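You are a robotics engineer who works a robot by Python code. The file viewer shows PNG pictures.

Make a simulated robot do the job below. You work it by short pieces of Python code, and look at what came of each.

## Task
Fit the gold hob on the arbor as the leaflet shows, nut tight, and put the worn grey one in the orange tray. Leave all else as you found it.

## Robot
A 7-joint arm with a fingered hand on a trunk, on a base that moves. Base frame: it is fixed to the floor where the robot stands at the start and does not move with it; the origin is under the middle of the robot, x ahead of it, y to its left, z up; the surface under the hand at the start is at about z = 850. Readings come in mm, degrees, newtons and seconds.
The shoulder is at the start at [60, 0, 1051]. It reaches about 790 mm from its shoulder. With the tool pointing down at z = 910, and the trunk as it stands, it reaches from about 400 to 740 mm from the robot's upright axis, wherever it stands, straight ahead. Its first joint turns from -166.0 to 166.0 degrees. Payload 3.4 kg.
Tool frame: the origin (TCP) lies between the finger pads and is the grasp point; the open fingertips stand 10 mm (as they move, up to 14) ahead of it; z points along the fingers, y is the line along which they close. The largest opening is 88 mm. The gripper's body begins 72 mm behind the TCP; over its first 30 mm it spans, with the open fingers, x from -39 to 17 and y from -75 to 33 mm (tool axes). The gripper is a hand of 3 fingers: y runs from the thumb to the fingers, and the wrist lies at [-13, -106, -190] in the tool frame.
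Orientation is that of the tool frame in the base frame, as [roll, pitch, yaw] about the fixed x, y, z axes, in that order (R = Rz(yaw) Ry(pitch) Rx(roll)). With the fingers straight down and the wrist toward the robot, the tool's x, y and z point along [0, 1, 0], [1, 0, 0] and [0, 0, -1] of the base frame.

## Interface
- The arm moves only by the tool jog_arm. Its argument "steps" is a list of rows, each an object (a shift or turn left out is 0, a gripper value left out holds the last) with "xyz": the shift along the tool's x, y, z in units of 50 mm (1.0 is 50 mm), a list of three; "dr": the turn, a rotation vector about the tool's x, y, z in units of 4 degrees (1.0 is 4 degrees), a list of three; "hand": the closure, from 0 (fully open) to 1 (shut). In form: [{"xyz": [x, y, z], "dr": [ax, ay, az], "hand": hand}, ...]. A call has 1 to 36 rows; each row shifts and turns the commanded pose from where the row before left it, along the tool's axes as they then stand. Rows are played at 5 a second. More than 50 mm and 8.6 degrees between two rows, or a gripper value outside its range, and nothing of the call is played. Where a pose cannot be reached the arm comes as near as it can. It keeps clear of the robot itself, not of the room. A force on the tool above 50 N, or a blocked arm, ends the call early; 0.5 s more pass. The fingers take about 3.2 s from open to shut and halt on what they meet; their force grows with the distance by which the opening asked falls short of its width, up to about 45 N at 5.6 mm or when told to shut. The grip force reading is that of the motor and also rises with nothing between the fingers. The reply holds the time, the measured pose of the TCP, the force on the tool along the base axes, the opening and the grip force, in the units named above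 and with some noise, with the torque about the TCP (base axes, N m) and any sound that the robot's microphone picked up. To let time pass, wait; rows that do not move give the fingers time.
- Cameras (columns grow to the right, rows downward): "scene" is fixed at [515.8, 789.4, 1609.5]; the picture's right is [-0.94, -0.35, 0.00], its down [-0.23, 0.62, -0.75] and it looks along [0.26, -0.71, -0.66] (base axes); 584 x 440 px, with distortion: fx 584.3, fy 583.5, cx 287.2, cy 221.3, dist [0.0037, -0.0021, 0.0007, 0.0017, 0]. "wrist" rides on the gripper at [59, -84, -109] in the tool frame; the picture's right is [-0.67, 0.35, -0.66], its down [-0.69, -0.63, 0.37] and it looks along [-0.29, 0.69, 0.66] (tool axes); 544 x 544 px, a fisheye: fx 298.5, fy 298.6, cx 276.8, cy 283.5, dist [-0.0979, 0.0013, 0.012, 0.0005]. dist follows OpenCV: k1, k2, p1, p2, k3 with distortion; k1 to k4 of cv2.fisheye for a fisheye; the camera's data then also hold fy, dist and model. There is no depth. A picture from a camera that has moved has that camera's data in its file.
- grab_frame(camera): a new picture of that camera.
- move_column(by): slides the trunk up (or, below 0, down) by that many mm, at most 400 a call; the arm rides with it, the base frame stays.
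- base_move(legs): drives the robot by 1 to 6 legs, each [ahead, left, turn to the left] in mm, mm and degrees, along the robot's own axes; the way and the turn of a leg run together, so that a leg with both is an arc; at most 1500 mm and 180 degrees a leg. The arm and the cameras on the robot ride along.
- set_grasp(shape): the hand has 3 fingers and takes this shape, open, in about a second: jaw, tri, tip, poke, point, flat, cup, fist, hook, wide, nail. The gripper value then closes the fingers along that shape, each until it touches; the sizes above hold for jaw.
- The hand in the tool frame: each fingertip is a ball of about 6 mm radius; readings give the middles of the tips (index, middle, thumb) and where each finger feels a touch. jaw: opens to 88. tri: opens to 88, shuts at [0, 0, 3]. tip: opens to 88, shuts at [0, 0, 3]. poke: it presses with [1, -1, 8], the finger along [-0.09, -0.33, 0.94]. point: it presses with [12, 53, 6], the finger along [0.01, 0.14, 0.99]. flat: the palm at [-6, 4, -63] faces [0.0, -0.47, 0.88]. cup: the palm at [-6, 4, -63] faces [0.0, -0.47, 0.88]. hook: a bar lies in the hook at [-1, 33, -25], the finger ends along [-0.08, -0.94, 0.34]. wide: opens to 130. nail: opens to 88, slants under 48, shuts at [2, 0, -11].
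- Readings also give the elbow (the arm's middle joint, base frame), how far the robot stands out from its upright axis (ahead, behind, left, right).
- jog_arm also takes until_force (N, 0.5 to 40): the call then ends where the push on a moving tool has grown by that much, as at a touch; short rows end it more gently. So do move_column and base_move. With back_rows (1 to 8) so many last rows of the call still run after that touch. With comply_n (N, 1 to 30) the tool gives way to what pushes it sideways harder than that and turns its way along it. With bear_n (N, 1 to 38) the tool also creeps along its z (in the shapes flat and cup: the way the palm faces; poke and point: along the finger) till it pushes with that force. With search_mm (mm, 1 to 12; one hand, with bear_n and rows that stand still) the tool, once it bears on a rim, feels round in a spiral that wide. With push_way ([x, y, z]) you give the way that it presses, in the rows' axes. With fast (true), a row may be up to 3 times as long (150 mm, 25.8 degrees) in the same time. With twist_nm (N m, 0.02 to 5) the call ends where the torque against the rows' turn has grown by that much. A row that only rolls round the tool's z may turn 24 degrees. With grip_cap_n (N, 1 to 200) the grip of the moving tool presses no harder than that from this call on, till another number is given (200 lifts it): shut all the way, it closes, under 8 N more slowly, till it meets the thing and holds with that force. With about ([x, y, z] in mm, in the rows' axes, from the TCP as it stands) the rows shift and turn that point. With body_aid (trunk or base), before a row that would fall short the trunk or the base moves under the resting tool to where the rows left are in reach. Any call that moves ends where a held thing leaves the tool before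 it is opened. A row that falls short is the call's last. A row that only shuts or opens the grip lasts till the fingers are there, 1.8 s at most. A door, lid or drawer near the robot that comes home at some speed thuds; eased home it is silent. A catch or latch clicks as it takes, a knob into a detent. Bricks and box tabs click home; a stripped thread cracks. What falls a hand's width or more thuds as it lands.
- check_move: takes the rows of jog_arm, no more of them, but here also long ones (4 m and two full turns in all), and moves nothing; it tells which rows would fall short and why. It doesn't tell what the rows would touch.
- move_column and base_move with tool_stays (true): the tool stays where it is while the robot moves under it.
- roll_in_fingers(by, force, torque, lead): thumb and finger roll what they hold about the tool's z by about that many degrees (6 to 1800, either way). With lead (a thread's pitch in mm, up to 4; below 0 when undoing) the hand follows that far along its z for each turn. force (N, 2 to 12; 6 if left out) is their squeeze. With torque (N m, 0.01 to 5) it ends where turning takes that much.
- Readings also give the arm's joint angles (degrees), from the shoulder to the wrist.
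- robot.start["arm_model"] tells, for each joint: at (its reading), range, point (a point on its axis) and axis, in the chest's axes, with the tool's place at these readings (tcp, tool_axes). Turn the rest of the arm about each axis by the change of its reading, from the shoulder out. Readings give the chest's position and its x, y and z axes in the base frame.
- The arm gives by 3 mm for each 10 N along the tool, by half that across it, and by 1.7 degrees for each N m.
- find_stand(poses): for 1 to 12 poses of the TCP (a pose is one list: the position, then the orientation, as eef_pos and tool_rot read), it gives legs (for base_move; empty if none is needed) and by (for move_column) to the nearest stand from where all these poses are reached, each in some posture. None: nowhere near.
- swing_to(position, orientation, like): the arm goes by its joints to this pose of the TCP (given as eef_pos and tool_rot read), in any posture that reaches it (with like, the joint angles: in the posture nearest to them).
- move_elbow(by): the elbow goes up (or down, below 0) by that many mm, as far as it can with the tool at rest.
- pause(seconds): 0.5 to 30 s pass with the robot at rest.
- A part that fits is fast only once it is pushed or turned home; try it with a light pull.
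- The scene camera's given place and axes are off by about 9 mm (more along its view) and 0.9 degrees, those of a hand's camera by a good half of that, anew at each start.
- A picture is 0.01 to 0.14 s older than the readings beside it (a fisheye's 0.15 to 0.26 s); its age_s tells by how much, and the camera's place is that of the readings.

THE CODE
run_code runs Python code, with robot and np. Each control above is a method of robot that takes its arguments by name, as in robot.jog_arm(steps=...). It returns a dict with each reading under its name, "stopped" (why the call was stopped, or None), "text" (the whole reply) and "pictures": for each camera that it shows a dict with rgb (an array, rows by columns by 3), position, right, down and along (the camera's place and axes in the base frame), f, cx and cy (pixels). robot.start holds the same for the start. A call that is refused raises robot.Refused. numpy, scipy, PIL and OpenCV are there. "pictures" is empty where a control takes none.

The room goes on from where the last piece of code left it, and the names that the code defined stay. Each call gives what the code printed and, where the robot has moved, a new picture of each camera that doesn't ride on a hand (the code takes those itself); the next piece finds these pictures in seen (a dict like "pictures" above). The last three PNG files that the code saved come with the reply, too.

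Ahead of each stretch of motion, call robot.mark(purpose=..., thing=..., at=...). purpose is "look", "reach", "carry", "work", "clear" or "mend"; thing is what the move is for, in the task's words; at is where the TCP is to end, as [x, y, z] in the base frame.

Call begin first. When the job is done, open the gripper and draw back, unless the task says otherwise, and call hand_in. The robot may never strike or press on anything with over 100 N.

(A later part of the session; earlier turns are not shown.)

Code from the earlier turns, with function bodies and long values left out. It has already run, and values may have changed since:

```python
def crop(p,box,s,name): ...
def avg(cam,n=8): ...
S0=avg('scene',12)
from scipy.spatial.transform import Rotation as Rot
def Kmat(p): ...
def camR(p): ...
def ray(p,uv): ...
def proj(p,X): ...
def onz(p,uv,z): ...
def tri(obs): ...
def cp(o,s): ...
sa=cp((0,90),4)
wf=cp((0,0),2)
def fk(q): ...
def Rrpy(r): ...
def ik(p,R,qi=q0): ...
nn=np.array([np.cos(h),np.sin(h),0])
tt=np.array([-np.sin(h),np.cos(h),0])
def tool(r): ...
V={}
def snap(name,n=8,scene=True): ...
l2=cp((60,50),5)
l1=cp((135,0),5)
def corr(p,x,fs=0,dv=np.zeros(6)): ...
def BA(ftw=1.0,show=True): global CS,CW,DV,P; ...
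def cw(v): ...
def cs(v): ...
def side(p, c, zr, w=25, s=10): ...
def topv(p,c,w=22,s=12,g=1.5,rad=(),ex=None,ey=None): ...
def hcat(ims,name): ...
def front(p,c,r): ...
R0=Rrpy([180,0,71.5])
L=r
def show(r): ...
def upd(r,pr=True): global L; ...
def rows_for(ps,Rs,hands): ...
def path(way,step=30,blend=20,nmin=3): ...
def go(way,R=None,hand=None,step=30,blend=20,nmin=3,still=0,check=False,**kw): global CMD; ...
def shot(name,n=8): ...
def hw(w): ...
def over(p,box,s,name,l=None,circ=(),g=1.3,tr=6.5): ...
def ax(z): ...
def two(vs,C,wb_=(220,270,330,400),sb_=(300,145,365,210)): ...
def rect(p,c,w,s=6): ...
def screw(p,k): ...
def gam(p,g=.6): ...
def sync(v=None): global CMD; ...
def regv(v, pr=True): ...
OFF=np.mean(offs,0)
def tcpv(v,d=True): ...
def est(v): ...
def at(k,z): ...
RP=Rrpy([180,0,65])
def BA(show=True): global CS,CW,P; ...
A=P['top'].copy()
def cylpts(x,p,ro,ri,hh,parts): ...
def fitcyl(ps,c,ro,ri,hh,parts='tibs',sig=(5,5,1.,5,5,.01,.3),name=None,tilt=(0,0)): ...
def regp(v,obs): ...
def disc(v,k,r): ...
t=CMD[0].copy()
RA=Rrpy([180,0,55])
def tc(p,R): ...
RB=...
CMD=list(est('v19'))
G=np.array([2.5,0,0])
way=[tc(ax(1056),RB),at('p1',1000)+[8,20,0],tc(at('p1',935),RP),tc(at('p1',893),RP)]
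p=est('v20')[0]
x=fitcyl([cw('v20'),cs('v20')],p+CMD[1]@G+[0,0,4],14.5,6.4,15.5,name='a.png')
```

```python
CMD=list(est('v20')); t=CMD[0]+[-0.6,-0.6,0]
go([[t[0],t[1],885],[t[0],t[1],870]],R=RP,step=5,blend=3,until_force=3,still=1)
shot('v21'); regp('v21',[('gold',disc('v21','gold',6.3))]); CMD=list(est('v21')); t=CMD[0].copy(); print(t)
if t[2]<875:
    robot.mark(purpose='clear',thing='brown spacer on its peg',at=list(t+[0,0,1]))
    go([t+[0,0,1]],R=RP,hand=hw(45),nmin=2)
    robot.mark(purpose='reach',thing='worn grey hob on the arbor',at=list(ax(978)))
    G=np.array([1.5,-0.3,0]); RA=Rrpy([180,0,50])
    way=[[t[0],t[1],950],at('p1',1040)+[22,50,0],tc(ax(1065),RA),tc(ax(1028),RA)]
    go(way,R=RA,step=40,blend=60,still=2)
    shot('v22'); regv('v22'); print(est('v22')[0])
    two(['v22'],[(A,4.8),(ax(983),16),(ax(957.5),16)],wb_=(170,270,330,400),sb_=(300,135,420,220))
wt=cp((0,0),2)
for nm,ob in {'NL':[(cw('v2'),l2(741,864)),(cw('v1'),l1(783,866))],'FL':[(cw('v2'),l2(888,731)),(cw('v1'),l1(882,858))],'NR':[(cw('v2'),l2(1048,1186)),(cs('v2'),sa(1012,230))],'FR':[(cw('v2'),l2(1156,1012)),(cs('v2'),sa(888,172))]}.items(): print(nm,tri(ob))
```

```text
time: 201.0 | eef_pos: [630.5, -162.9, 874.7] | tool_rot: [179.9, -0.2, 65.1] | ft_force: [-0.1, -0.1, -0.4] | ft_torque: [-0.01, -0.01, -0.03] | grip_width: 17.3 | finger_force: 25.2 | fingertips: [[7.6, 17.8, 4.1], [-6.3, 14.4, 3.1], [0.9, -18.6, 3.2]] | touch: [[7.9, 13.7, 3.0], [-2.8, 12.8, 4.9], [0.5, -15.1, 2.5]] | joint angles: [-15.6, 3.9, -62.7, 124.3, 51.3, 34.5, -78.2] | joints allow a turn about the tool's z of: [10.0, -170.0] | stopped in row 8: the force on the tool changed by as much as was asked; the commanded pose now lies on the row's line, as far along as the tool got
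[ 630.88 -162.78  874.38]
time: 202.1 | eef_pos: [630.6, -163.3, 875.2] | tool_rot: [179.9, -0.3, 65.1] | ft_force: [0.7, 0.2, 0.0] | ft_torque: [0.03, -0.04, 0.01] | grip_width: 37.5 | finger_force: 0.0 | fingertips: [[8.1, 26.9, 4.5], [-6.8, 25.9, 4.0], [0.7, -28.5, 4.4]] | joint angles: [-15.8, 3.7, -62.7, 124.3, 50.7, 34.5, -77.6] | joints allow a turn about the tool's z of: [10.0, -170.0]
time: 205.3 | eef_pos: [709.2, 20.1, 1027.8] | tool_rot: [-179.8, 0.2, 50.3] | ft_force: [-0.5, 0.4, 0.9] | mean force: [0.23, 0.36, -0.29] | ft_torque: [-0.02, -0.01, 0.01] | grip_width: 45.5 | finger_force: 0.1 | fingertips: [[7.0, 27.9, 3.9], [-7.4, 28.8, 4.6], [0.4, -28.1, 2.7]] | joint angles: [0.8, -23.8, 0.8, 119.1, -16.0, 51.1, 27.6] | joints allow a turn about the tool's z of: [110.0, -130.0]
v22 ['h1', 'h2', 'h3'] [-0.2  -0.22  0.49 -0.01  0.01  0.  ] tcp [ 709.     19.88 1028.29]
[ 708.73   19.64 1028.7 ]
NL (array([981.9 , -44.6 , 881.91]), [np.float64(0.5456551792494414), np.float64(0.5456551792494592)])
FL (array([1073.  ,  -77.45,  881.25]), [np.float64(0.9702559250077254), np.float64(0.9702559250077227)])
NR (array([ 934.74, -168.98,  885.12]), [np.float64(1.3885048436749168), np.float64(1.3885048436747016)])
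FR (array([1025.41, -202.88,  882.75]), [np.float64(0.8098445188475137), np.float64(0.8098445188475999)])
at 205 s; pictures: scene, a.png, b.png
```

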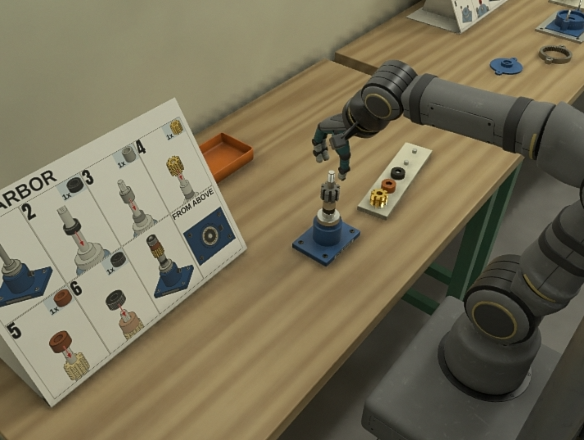

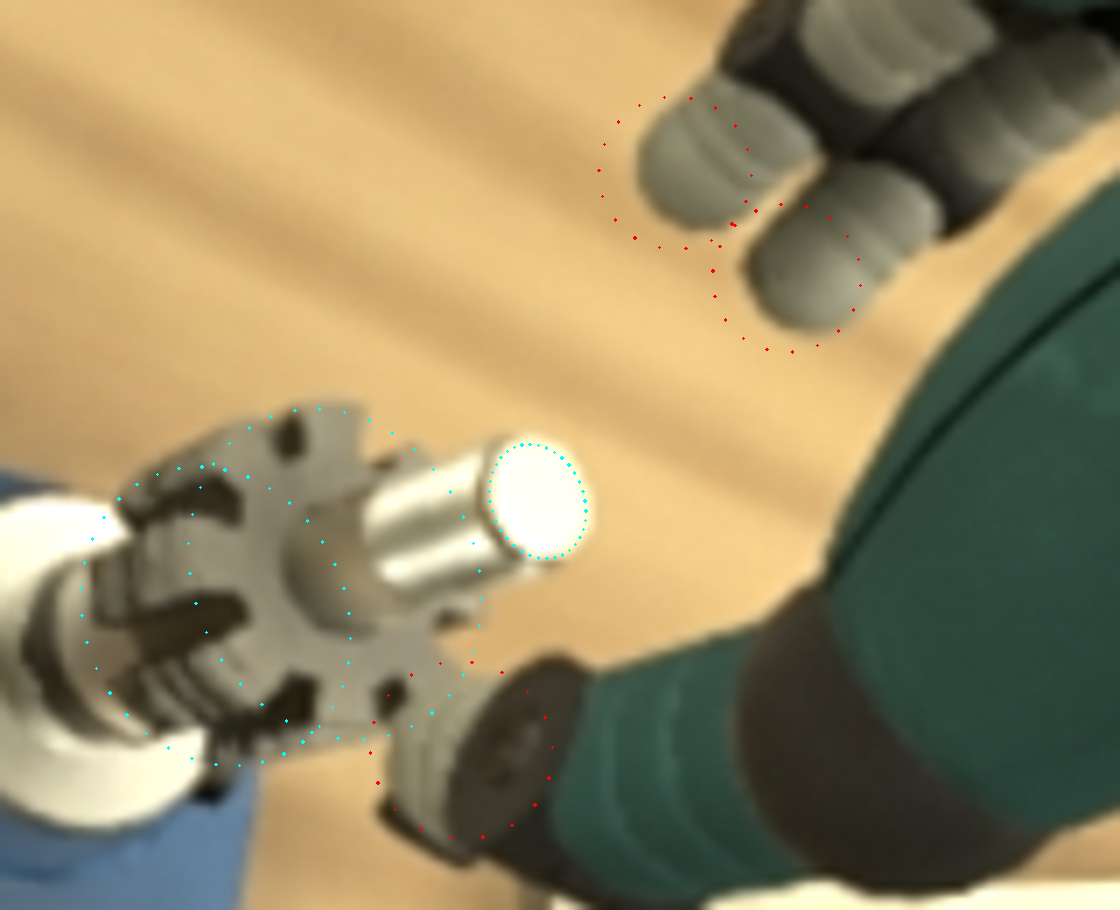

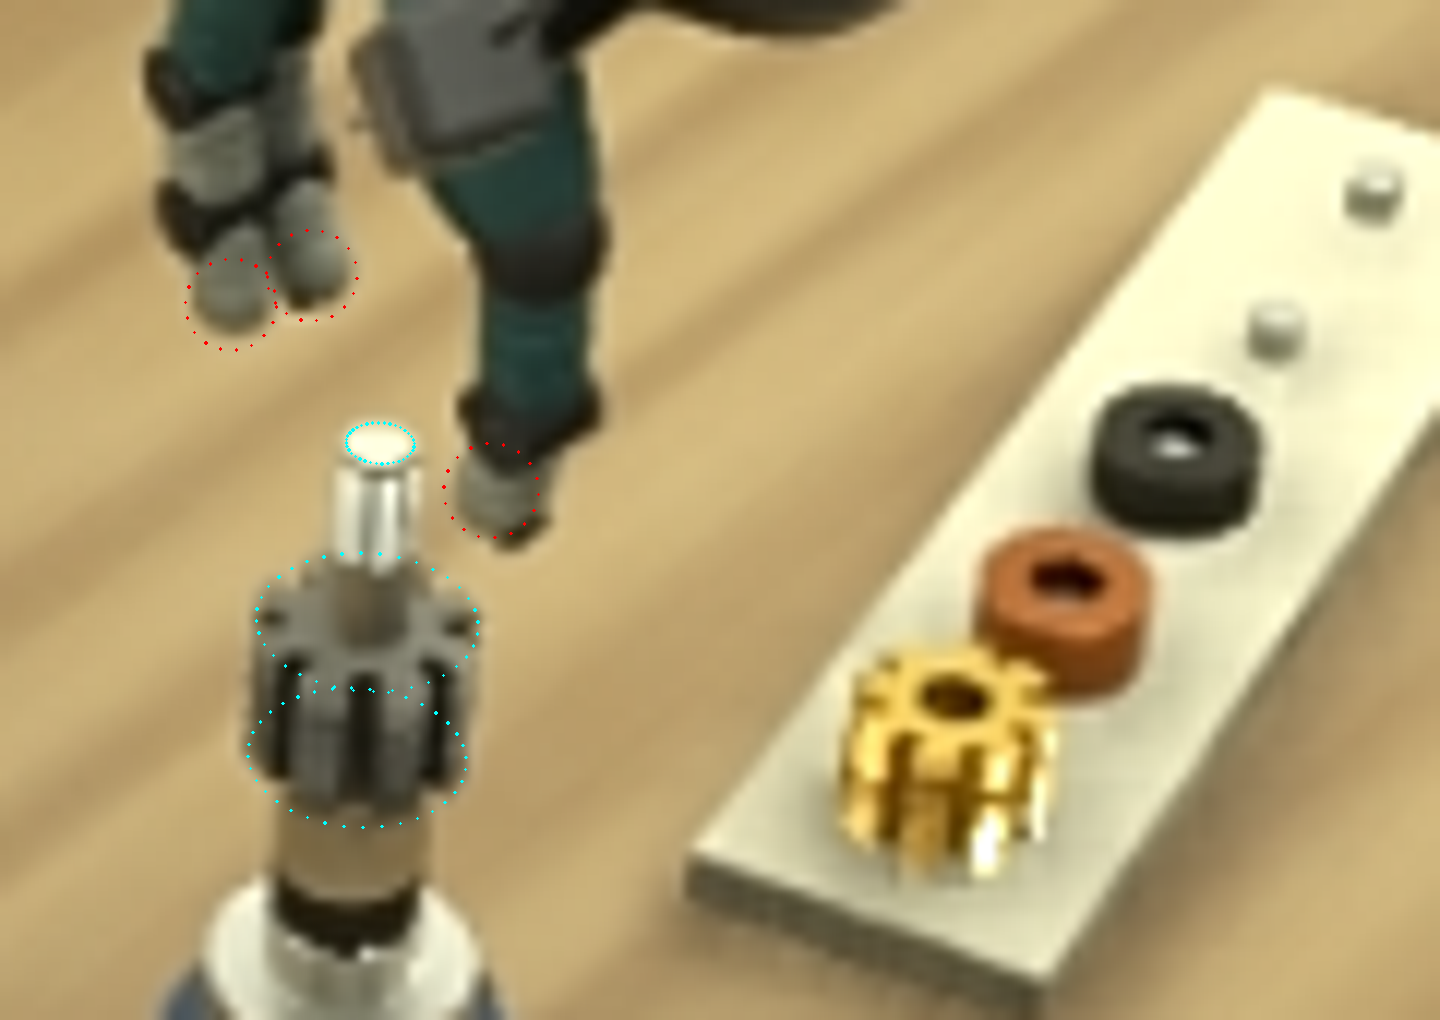

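```python
e=est('v22'); CMD=[e[0]-[0,0,.5],e[1]]
go([tc(ax(977),RA)],R=RA,step=14)
go([CMD[0]],hand=1,nmin=3,grip_cap_n=25)
shot('v23'); regv('v23'); print(est('v23')[0])
if L['finger_force']>10 and np.linalg.norm(L['mean force'][:2])<3:
    robot.mark(purpose='work',thing='worn grey hob: draw it off the arbor',at=list(ax(1042)))
    RB=Rrpy([180,0,88])
    go([tc(ax(1042),RB)],R=RB,nmin=20,until_force=8)
    shot('v24'); regv('v24'); p=est('v24')[0]
    print(fitcyl([cw('v24'),cs('v24')],p+CMD[1]@G+[0,0,6],16,6.4,25,name='a.png',sig=(5,5,1,5,5,.3,.3)),p)
```

```text
time: 207.0 | eef_pos: [708.1, 20.2, 976.7] | tool_rot: [179.9, -0.2, 49.8] | ft_force: [0.4, 0.6, 0.0] | ft_torque: [0.03, 0.02, -0.02] | grip_width: 45.5 | finger_force: 0.0 | fingertips: [[7.0, 27.9, 3.9], [-7.4, 28.8, 4.6], [0.4, -28.1, 2.7]] | joint angles: [2.3, -23.4, 1.9, 128.4, -18.0, 41.3, 31.5] | joints allow a turn about the tool's z of: [140.0, -180.0]
time: 208.6 | eef_pos: [708.0, 20.2, 976.4] | tool_rot: [179.9, -0.2, 49.8] | ft_force: [0.5, 0.9, -0.5] | mean force: [0.04, -0.35, -0.01] | ft_torque: [0.01, 0.02, 0.0] | grip_width: 22.4 | finger_force: 25.2 | fingertips: [[7.4, 17.9, 3.0], [-8.0, 17.0, 2.5], [-0.3, -20.1, 2.6]] | touch: [[6.1, 15.4, 2.9], [-7.1, 13.3, 2.9], [0.0, -17.1, 3.7]] | joint angles: [2.3, -23.4, 1.8, 128.5, -18.0, 41.3, 31.5] | joints allow a turn about the tool's z of: [140.0, -180.0]
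v23 ['h1', 'h2', 'h3'] [ 0.19 -0.08  0.31 -0.01 -0.    0.02] tcp [708.19  20.12 976.71]
[707.79  19.61 976.24]
time: 213.0 | eef_pos: [708.2, 18.9, 1040.7] | tool_rot: [179.5, 0.2, 87.8] | ft_force: [-0.3, -1.0, -1.2] | ft_torque: [0.02, 0.02, 0.0] | grip_width: 21.5 | finger_force: 24.8 | fingertips: [[7.1, 19.4, 1.8], [-8.0, 17.0, 2.5], [-0.3, -20.1, 2.6]] | touch: [[5.5, 16.5, 2.8], [-7.5, 14.3, 3.9], [-0.5, -16.9, 2.7]] | joint angles: [-20.2, -24.2, -26.5, 114.5, 4.5, 52.7, -25.5] | joints allow a turn about the tool's z of: [140.0, -90.0]
v24 ['h1', 'h2', 'h3', 'h4'] [ 0.93 -0.37  0.08 -0.   -0.04 -0.04] tcp [ 709.13   18.53 1040.78]
[ 709.07   20.54 1048.64   -0.59   -1.27   16.1     6.35] [ 708.69   18.98 1041.25]
at 213 s; pictures: scene, a.png
```

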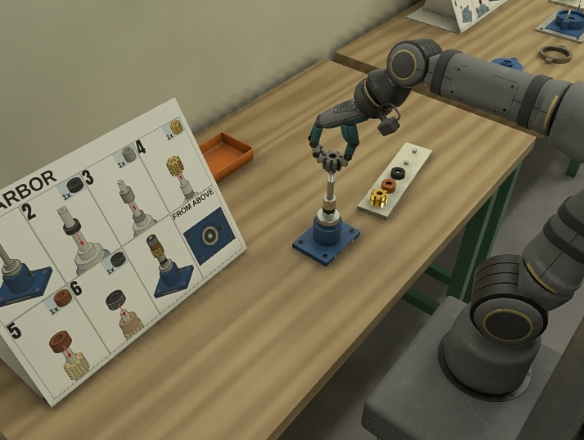

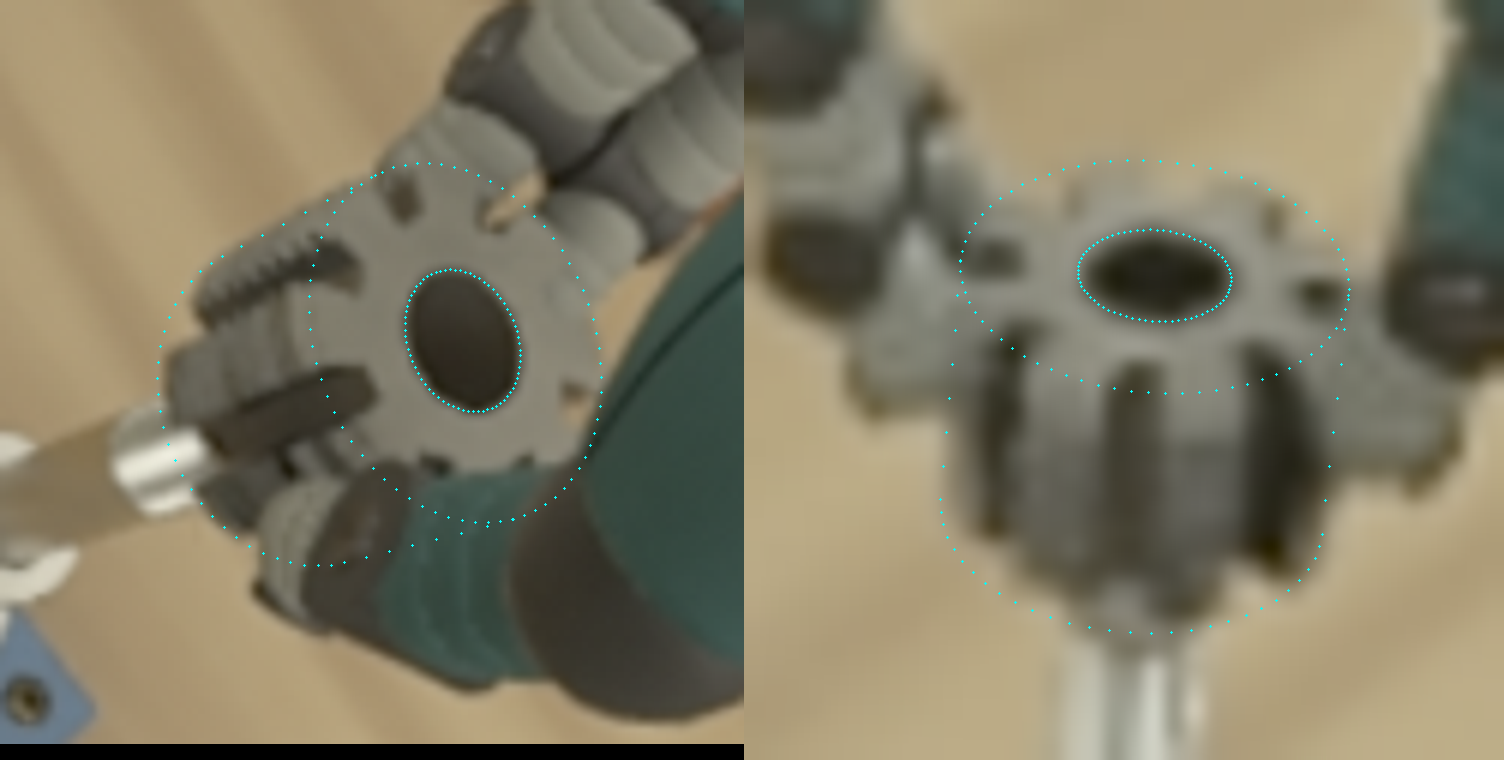

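```python
CMD=list(est('v24')); RT=Rrpy([180,0,68])
way=[tc(ax(1062),RB),[960,-100,1010],[998,-114,940],[998,-114,892]]
go(way,R=RT,step=42,blend=60,check=True)
go(way+[[998,-114,868]],R=RT,step=42,blend=60,check=True)
d=np.array([998,-114,872])-[337,172,960.7]; print(ik(np.array([d@nn,d@tt,d[2]]),Rrpy([180,0,86.5])))
hcat([side(gam(p),front(p,A,11),(915,1045),w=25,s=8) for p in (cs('v24'),cw('v24'))],'a.png')
crop(S0,(45,160,215,305),7,'b.png')
```

```text
15 every row is in reach
fingertips at the last pose, as now bent (base frame): [[1017.0, -114.0, 887.0], [1010.0, -127.0, 887.0], [978.0, -106.0, 888.0]]
16 every row is in reach
fingertips at the last pose, as now bent (base frame): [[1017.0, -114.0, 863.0], [1009.0, -127.0, 863.0], [978.0, -106.0, 863.0]]
(array([ 4.98, 59.73, -5.7 , 36.83,  8.99, 46.73, -6.71]), np.float64(0.002873972979645271))
at 213 s; pictures: scene, a.png, b.png
```

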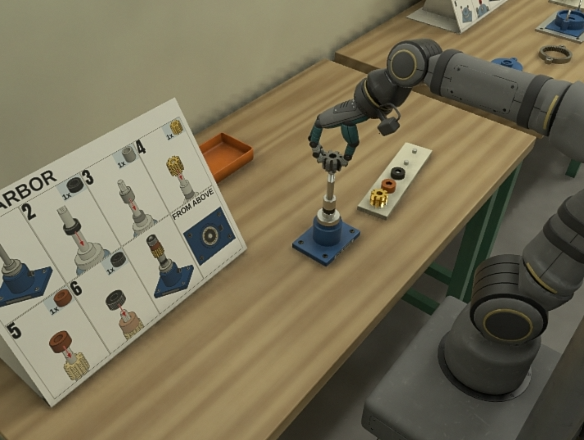

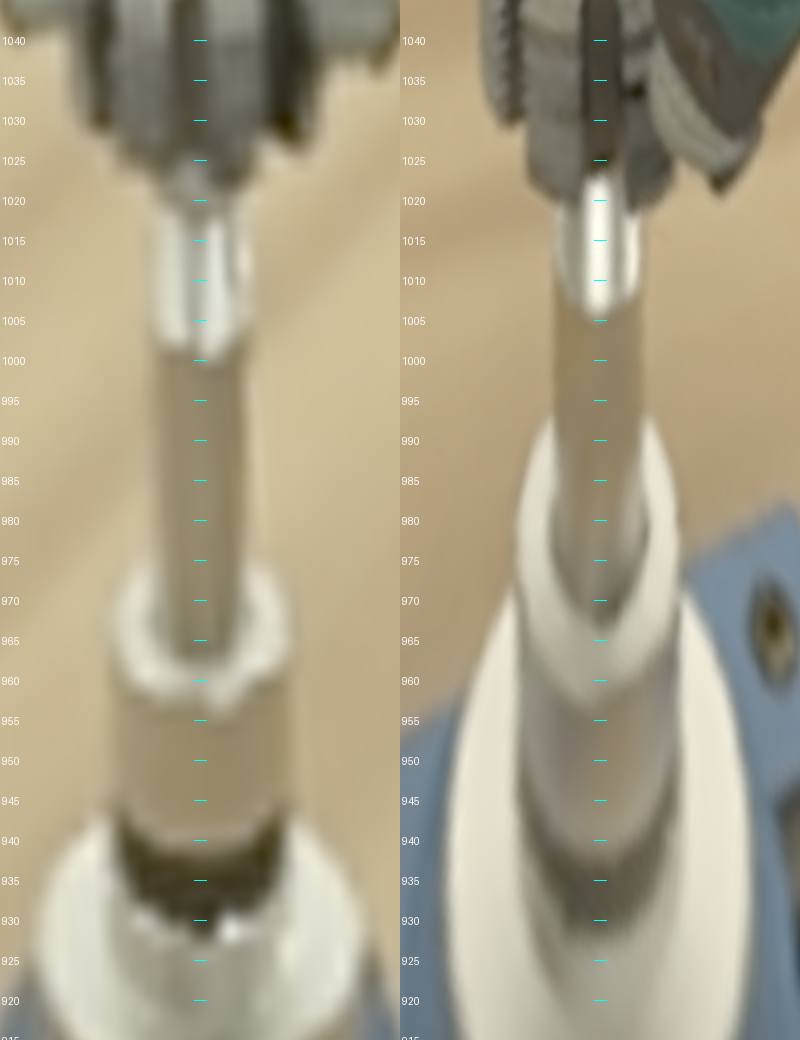

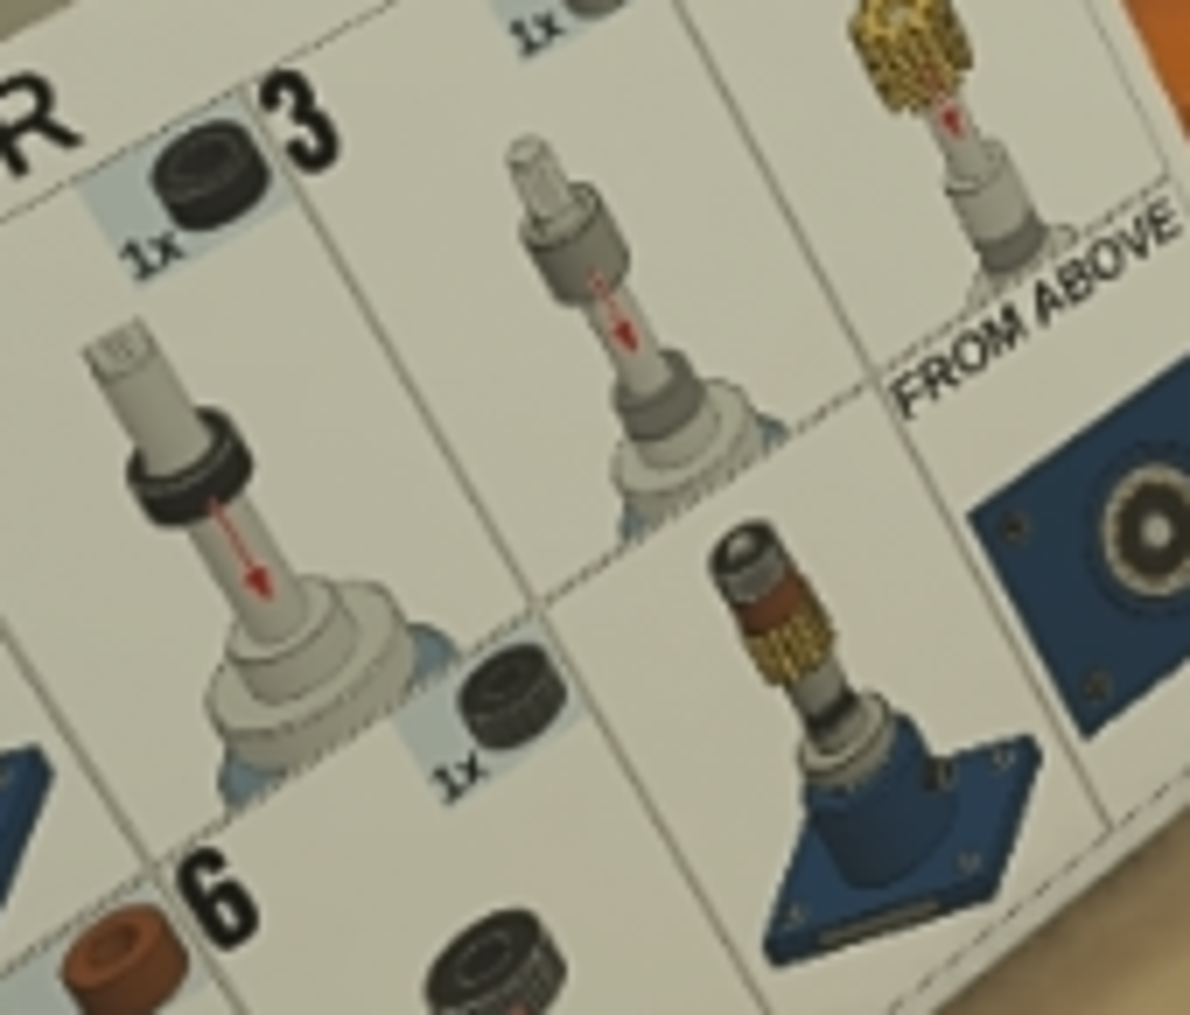

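```python
Rb=Rot.from_euler('z',-18.5,degrees=True).as_matrix(); ch=np.array([337,172.2,960.7])
q=np.array(L['joint angles']); ps=path(way+[[998,-114,870]],42,60)
for i,p in enumerate(ps):
    R=Rrpy([180,0,88-20*(i+1)/len(ps)]); q,e=ik(Rb.T@(p-ch),Rb.T@R,q); J=fk(q)[2]@Rb.T+ch
    seg=np.vstack([np.linspace(J[k],J[k+1],30) for k in range(1,6)])
    print(p,q.round(0),J[3],round(np.linalg.norm(seg-A,axis=1).min()))
print(J)
```

```text
[ 708.7    19.   1046.17] [-20. -24. -26. 114.   4.  54. -24.] [ 316.33  136.1  1211.27] 177
[ 714.51   16.3  1056.08] [-19. -23. -25. 111.   4.  55. -22.] [ 323.2   136.65 1213.34] 185
[ 733.98    7.08 1055.74] [-20. -18. -27. 107.   6.  54. -23.] [ 344.71  135.68 1218.38] 180
[ 759.03   -4.78 1051.56] [-20. -11. -29. 103.   9.  53. -24.] [ 373.46  135.25 1222.26] 174
[ 788.5   -18.74 1045.49] [-20.  -3. -30.  97.  14.  52. -26.] [ 408.84  135.48 1222.7 ] 170
[ 821.39  -34.32 1038.69] [-18.   6. -31.  89.  20.  52. -29.] [ 448.65  134.03 1217.31] 174
[ 856.55  -50.99 1031.41] [-14.  15. -30.  80.  25.  53. -30.] [ 489.35  127.75 1204.61] 186
[ 892.86  -68.19 1023.89] [-10.  25. -29.  68.  29.  56. -29.] [ 528.69  115.31 1183.6 ] 201
[ 928.88  -85.15 1014.8 ] [ -5.  37. -28.  53.  31.  60. -25.] [ 565.39   95.94 1152.12] 180
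[960.92 -99.61 997.04] [ -0.  49. -27.  35.  33.  64. -21.] [ 595.93   70.23 1107.88] 138
[ 982.39 -108.25  968.55] [  5.  63. -26.  14.  33.  68. -14.] [ 614.49   41.18 1051.11] 82
[ 994.61 -112.75  938.11] [  5.  66. -24.  14.  30.  65. -13.] [ 619.48   40.51 1036.8 ] 63
[ 998.   -114.    910.45] [  3.  64. -24.  23.  30.  58. -14.] [ 621.28   50.52 1045.11] 62
[ 998.   -114.    888.83] [  0.  62. -24.  32.  30.  52. -15.] [ 621.3    60.5  1055.89] 66
[ 998.   -114.    874.92] [ -1.  61. -24.  36.  30.  49. -14.] [ 622.17   64.92 1057.97] 64
[ 998. -114.  870.] [ -1.  61. -25.  37.  30.  48. -13.] [ 622.86   67.51 1058.64] 63
[[ 394.25  152.62  807.5 ]
 [ 394.32  152.5   961.  ]
 [ 459.91  132.44  998.49]
 [ 622.86   67.51 1058.64]
 [ 716.28   24.54 1080.56]
 [ 895.04  -86.11 1059.84]
 [ 934.09 -101.91 1003.97]]
at 213 s; pictures: none, as the robot has not moved
```

```python
for ob in ([(cs('v6'),(367,403)),(cw('v6'),wf(360,362))],[(cs('v6'),(451,296)),(cw('v6'),wf(54,476))]):
    X,e=tri(ob); print(X,e,'n',X@nn,'t',X@tt)
for uv in [(270,438),(400,287)]: print('edge n',onz(cs('v6'),uv,851)@nn)
for uv in [(0,541),(330,408),(540,361)]: print('edge n',onz(cw('v6'),wf(*uv),851)@nn)
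def clear(way,dz,p0,q,yaw=(88,68),pr=True):
    global CMD
    sv=CMD; CMD=[np.array(p0),None]; ps=path(way,42,60); CMD=sv; c=ch+[0,0,dz]; o=[]
    for i,p in enumerate(ps):
        R=Rrpy([180,0,yaw[0]+(yaw[1]-yaw[0])*(i+1)/len(ps)]); q,e=ik(Rb.T@(p-c),Rb.T@R,q); J=fk(q)[2]@Rb.T+c
        seg=np.vstack([np.linspace(J[k],J[k+1],30) for k in range(1,6)]); o.append((round(np.linalg.norm(seg-A,axis=1).min()),round(np.linalg.norm(p+R@OFF-A)),round(e)))
    print(dz,o,q.round(0))
for dz in (60,90,120): clear([[960,-100,1010],[998,-114,940],[998,-114,870]],dz,CMD[0]+[0,0,dz],np.array(L['joint angles']))
crop(V['v6']['s'],(330,260,584,440),4,'a.png');crop(V['v6']['w'],(0,80,280,290),4,'b.png')
```

```text
[555.17 290.01 795.3 ] [np.float64(0.8293138162187597), np.float64(0.8293138162188092)] n 434.46084193769065 t 451.17849644672003
[468.46  23.57 792.06] [np.float64(4.562238645962067), np.float64(4.562238645962188)] n 436.7703842932219 t 170.9953656615341
edge n 497.21243529468654
edge n 498.1864072055889
edge n 495.45671415653163
edge n 497.02605645133076
edge n 498.9499917965762
60 [(227, 216, 0), (220, 206, 0), (211, 193, 0), (202, 178, 0), (195, 166, 0), (194, 159, 0), (201, 161, 0), (215, 174, 0), (210, 194, 0), (185, 212, 0), (153, 224, 0), (127, 231, 0), (112, 235, 0), (104, 237, 0), (98, 240, 0), (96, 242, 0)] [ -4.  65. -28.  44.  37.  40. -18.]
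90 [(256, 243, 0), (249, 234, 0), (239, 221, 0), (227, 205, 0), (217, 190, 0), (210, 177, 0), (209, 171, 0), (214, 174, 0), (227, 186, 0), (216, 202, 0), (192, 217, 0), (166, 226, 0), (143, 232, 0), (127, 235, 0), (117, 237, 0), (110, 240, 0), (108, 242, 0)] [ -4.  67. -27.  45.  39.  37. -20.]
120 [(285, 270, 0), (277, 261, 0), (265, 246, 0), (251, 229, 0), (238, 211, 0), (227, 195, 0), (221, 184, 0), (222, 182, 0), (230, 189, 0), (229, 202, 0), (208, 216, 0), (182, 225, 0), (158, 232, 0), (141, 235, 0), (128, 237, 0), (120, 240, 0), (118, 242, 0)] [ -4.  70. -27.  44.  41.  34. -21.]
at 213 s; pictures: a.png, b.png
```

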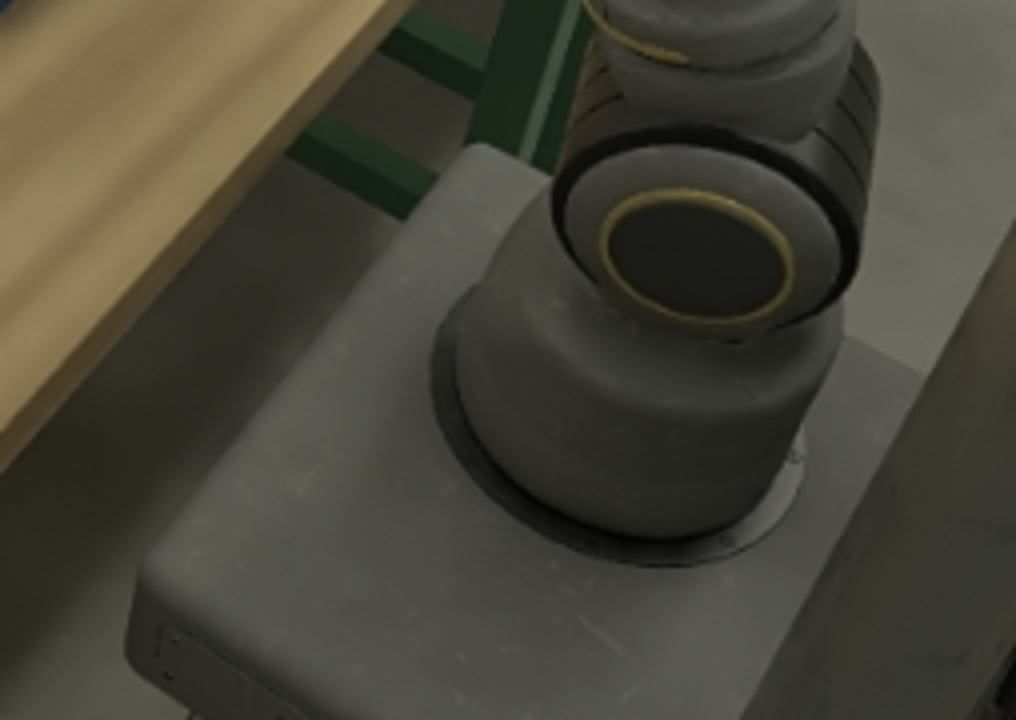

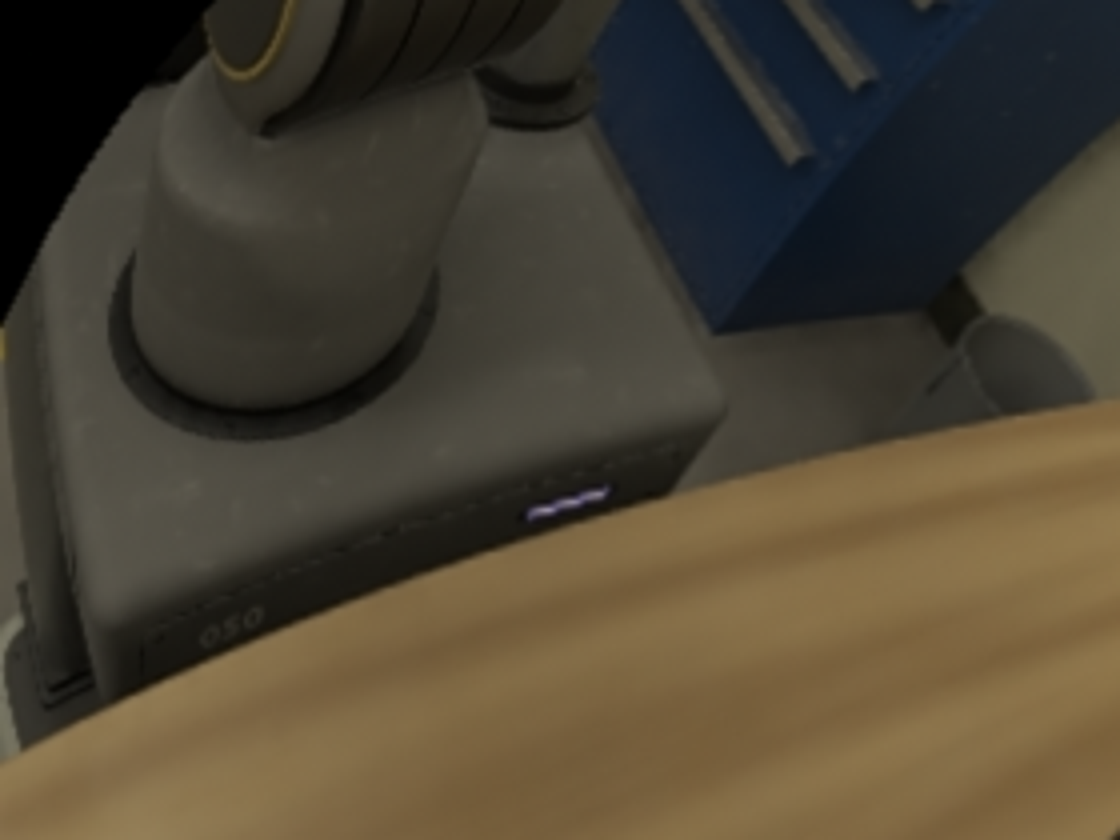

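```python
robot.mark(purpose='carry',thing='worn grey hob into the orange tray',at=[999,-117,873])
upd(robot.move_column(by=130)); CMD[0]=CMD[0]+[0,0,130]
way=[[965,-105,1040],[999,-117,960],[999,-117,912]]
go(way+[[999,-117,868]],R=RT,step=42,blend=60,check=True)
go(way,R=RT,step=42,blend=60,still=1)
def links():
    J=fk(np.array(L['joint angles']))[2]@Rb.T+L['chest position']; seg=np.vstack([np.linspace(J[k],J[k+1],30) for k in range(1,6)]); print('elbow',L['elbow'],'chest',L['chest position'],'dist',np.linalg.norm(seg-A,axis=1).min())
links(); shot('v25'); crop(V['v25']['w'],(0,0,544,544),2,'a.png'); crop(V['v25']['s'],(170,50,370,210),5,'b.png')
```

```text
time: 215.2 | eef_pos: [709.5, 18.5, 1171.3] | tool_rot: [179.5, 0.2, 87.8] | ft_force: [-0.2, -0.4, -0.9] | ft_torque: [-0.01, -0.01, 0.0] | grip_width: 21.5 | finger_force: 24.4 | fingertips: [[7.1, 19.4, 1.8], [-8.0, 17.0, 2.5], [-0.3, -20.1, 2.6]] | touch: [[6.6, 15.6, 2.8], [-7.1, 14.0, 3.0], [0.1, -16.7, 2.8]] | joint angles: [-21.6, -24.6, -27.4, 114.6, 3.5, 52.6, -24.7]
18 every row is in reach
fingertips at the last pose, as now bent (base frame): [[1018.0, -116.0, 864.0], [1010.0, -129.0, 864.0], [979.0, -108.0, 864.0]]
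time: 219.6 | eef_pos: [997.6, -115.3, 909.9] | tool_rot: [-179.5, 0.0, 68.1] | ft_force: [-1.4, 0.5, -0.9] | ft_torque: [0.0, -0.02, 0.03] | grip_width: 21.3 | finger_force: 25.0 | fingertips: [[7.1, 19.4, 1.8], [-8.0, 17.0, 2.5], [-0.3, -20.1, 3.3]] | touch: [[5.8, 16.2, 3.0], [-5.9, 14.1, 3.8], [-0.8, -16.6, 3.0]] | joint angles: [-4.2, 68.5, -30.3, 42.8, 41.9, 38.9, -20.5] | joints allow a turn about the tool's z of: [40.0, -20.0]
elbow [636.3, 72.8, 1159.4] chest [336.7, 170.3, 1091.2] dist 144.5058349898273
at 220 s; pictures: scene, a.png, b.png
```

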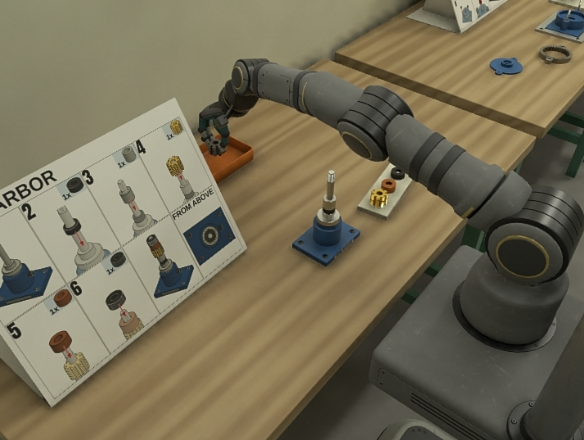

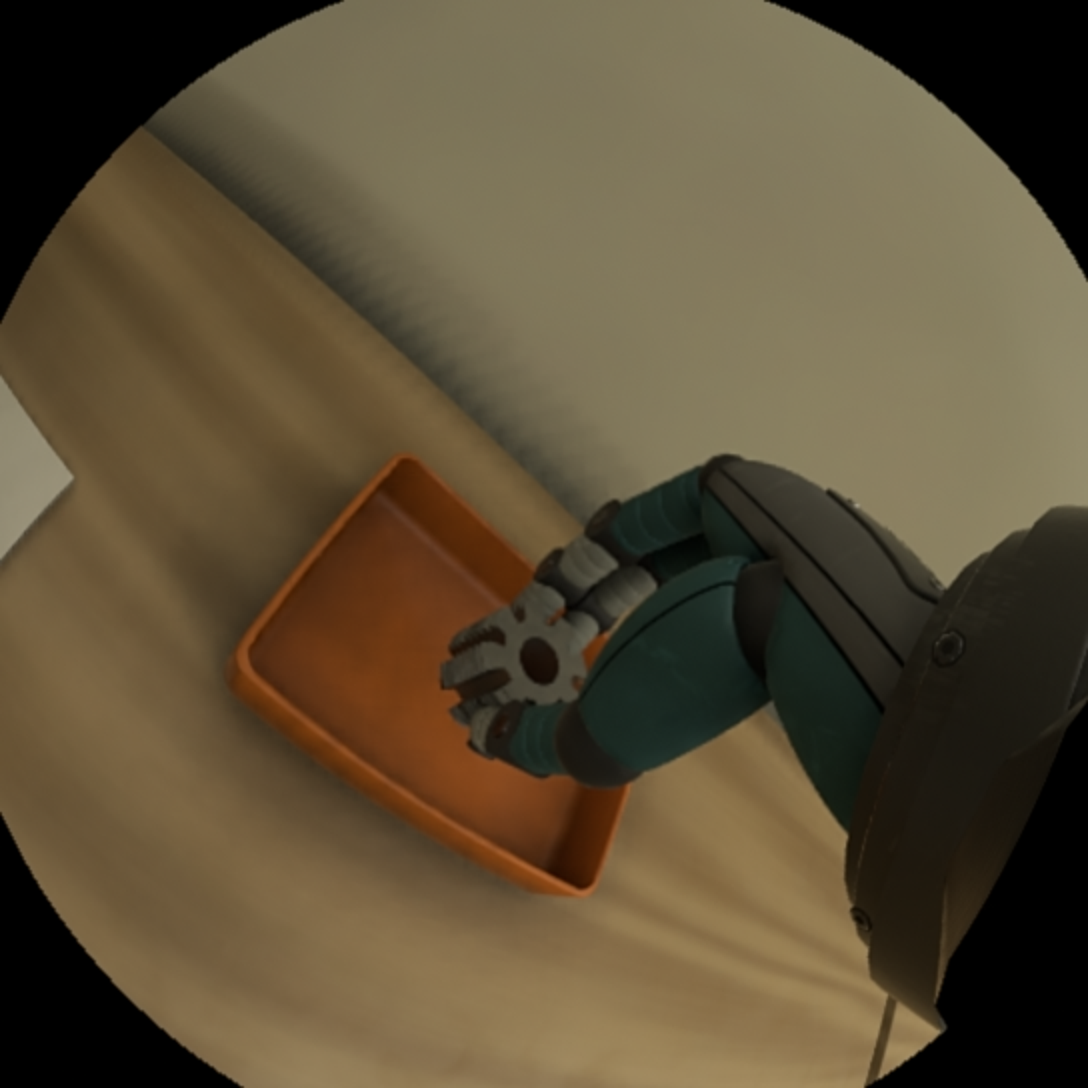

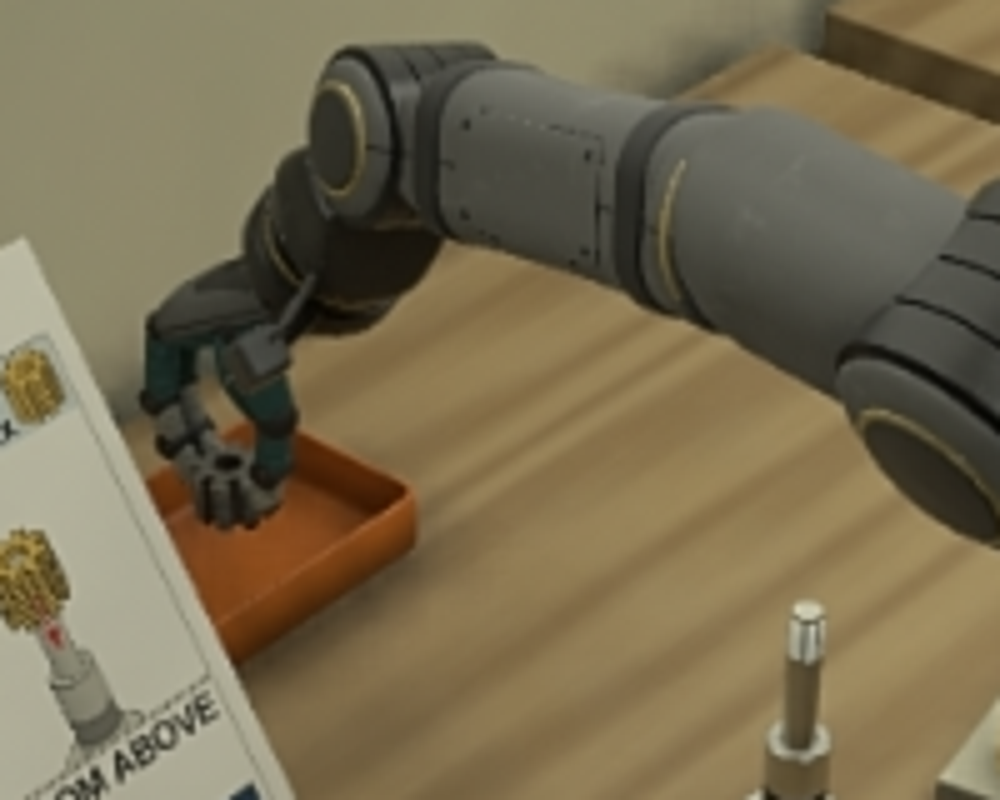

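```python
print([onz(cw('v25'),wf(*uv),882) for uv in [(404,451),(234,660),(592,898)]])
CMD=list(est('v25'))
go([[1001,-119,895],[1001,-119,867]],R=RT,step=7,blend=6,until_force=3,still=1); links()
t=np.array(L['eef_pos']); CMD[0]=t.copy()
if t[2]<878 and L['stopped']:
    robot.mark(purpose='clear',thing='worn grey hob in the orange tray',at=[999,-117,960])
    go([t+[0,0,.5]],hand=hw(44),nmin=3)
shot('v26'); crop(V['v26']['w'],(100,200,380,480),3,'a.png')
```

```text
[array([1070.58,  -75.79,  882.  ]), array([981.98, -44.42, 882.  ]), array([ 937.25, -172.08,  882.  ])]
time: 222.5 | eef_pos: [1000.1, -118.8, 872.5] | tool_rot: [179.8, -0.1, 68.0] | ft_force: [-0.9, -0.4, 0.2] | ft_torque: [0.05, 0.0, 0.02] | grip_width: 21.3 | finger_force: 25.2 | fingertips: [[5.4, 18.0, 3.1], [-8.0, 17.0, 2.5], [-0.3, -20.1, 3.3]] | touch: [[6.7, 15.8, 2.8], [-6.1, 13.3, 4.0], [0.0, -17.3, 3.6]] | joint angles: [-3.0, 73.3, -28.4, 40.8, 42.5, 34.8, -21.3] | joints allow a turn about the tool's z of: [40.0, -20.0] | stopped in row 11: the force on the tool changed by as much as was asked; the commanded pose now lies on the row's line, as far along as the tool got
elbow [638.4, 67.7, 1136.3] chest [336.6, 170.2, 1091.2] dist 118.14618161822649
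time: 224.2 | eef_pos: [999.7, -118.7, 872.3] | tool_rot: [179.8, -0.1, 68.0] | ft_force: [0.3, 0.1, 0.7] | ft_torque: [0.03, 0.01, -0.01] | grip_width: 43.6 | finger_force: 0.0 | fingertips: [[7.6, 28.8, 4.1], [-7.1, 27.4, 4.1], [0.1, -29.3, 2.8]] | joint angles: [-3.1, 73.2, -28.3, 41.1, 42.5, 34.7, -21.5] | joints allow a turn about the tool's z of: [40.0, -20.0]
at 224 s; pictures: scene, a.png
```

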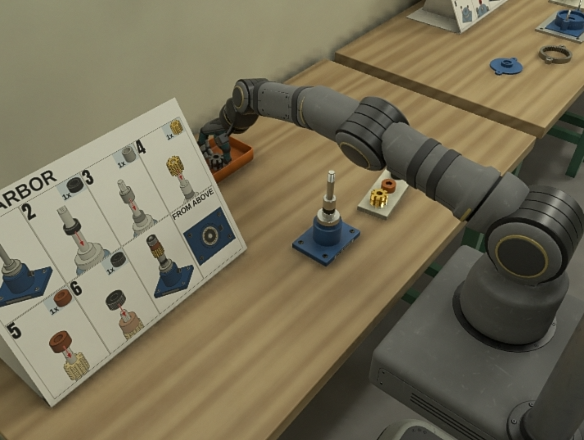

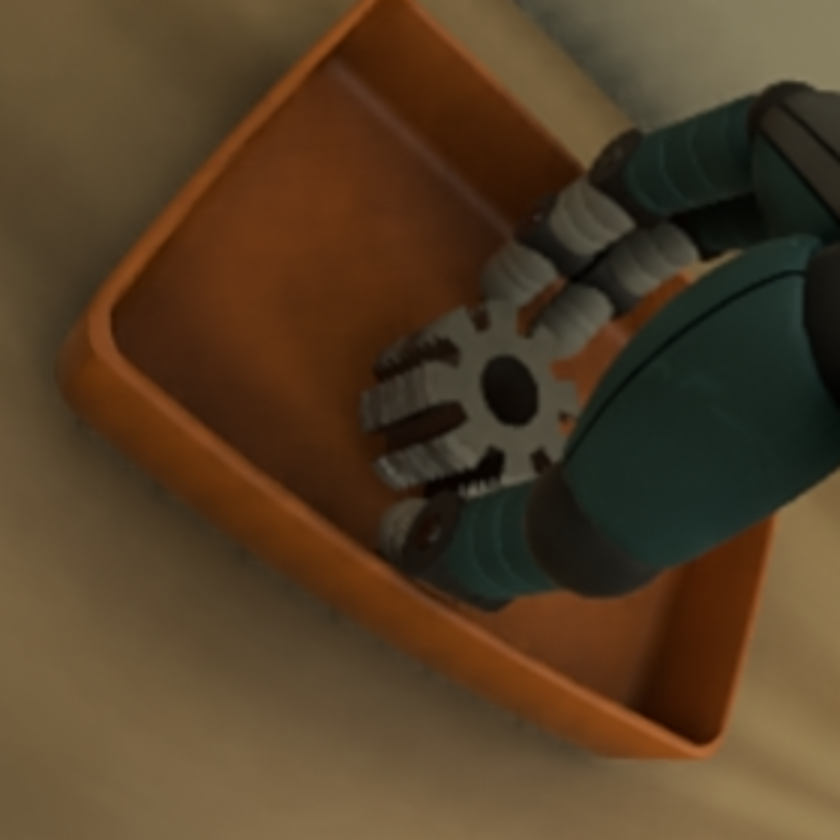

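```python
CMD=list(est('v26')); t=CMD[0].copy()
robot.mark(purpose='reach',thing='gold hob',at=list(at('gold',880)))
way=[[t[0],t[1],945],[880,-120,1035],tc(at('gold',1040),R0)]
go(way,R=R0,step=42,blend=40,check=True)
go(way,R=R0,step=42,blend=40)
links()
upd(robot.move_column(by=-130)); CMD[0]=CMD[0]-[0,0,130]; links()
shot('v27'); regp('v27',[('gold',disc('v27','gold',6.3))]); print(DV['v27'],est('v27')[0],tc(P['gold'],R0))
over(cw('v27'),(140,240,350,460),4,'b.png',L,[(P['gold'],6.4),(P['gold'],16),(P['p4'],4.3),(P['bc1'],.5),(P['bc2'],.5),(P['bc3'],.5)]);
```

```text
17 every row is in reach
fingertips at the last pose, as now bent (base frame): [[671.0, -114.0, 1036.0], [666.0, -128.0, 1036.0], [614.0, -103.0, 1037.0]]
time: 228.6 | eef_pos: [641.2, -112.0, 1039.8] | tool_rot: [-179.9, 0.1, 71.7] | ft_force: [-0.4, -0.6, 0.4] | ft_torque: [-0.01, -0.03, 0.03] | grip_width: 43.6 | finger_force: 0.0 | fingertips: [[7.6, 28.8, 4.1], [-7.1, 27.4, 4.1], [0.1, -29.3, 2.8]] | joint angles: [-0.2, -11.1, -38.3, 128.1, 28.3, 34.4, -59.3] | joints allow a turn about the tool's z of: [20.0, -130.0]
elbow [363.4, 137.8, 1354.2] chest [336.5, 171.8, 1090.1] dist 240.644793550653
time: 231.0 | eef_pos: [642.5, -112.6, 910.3] | tool_rot: [-179.9, 0.1, 71.6] | ft_force: [-0.8, -0.1, -0.3] | ft_torque: [-0.02, 0.0, 0.01] | grip_width: 43.6 | finger_force: 0.1 | fingertips: [[7.6, 28.8, 4.1], [-7.1, 27.4, 4.1], [0.1, -29.3, 2.8]] | joint angles: [0.5, -10.8, -37.6, 127.9, 28.8, 34.5, -59.6]
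elbow [365.6, 140.4, 1227.0] chest [336.9, 171.4, 961.5] dist 183.41219370494292
[-0.29 -1.    0.44 -0.04  0.   -0.02] [ 642.11 -113.14  910.15] [ 641.72 -112.06  886.87]
at 231 s; pictures: scene, b.png
```

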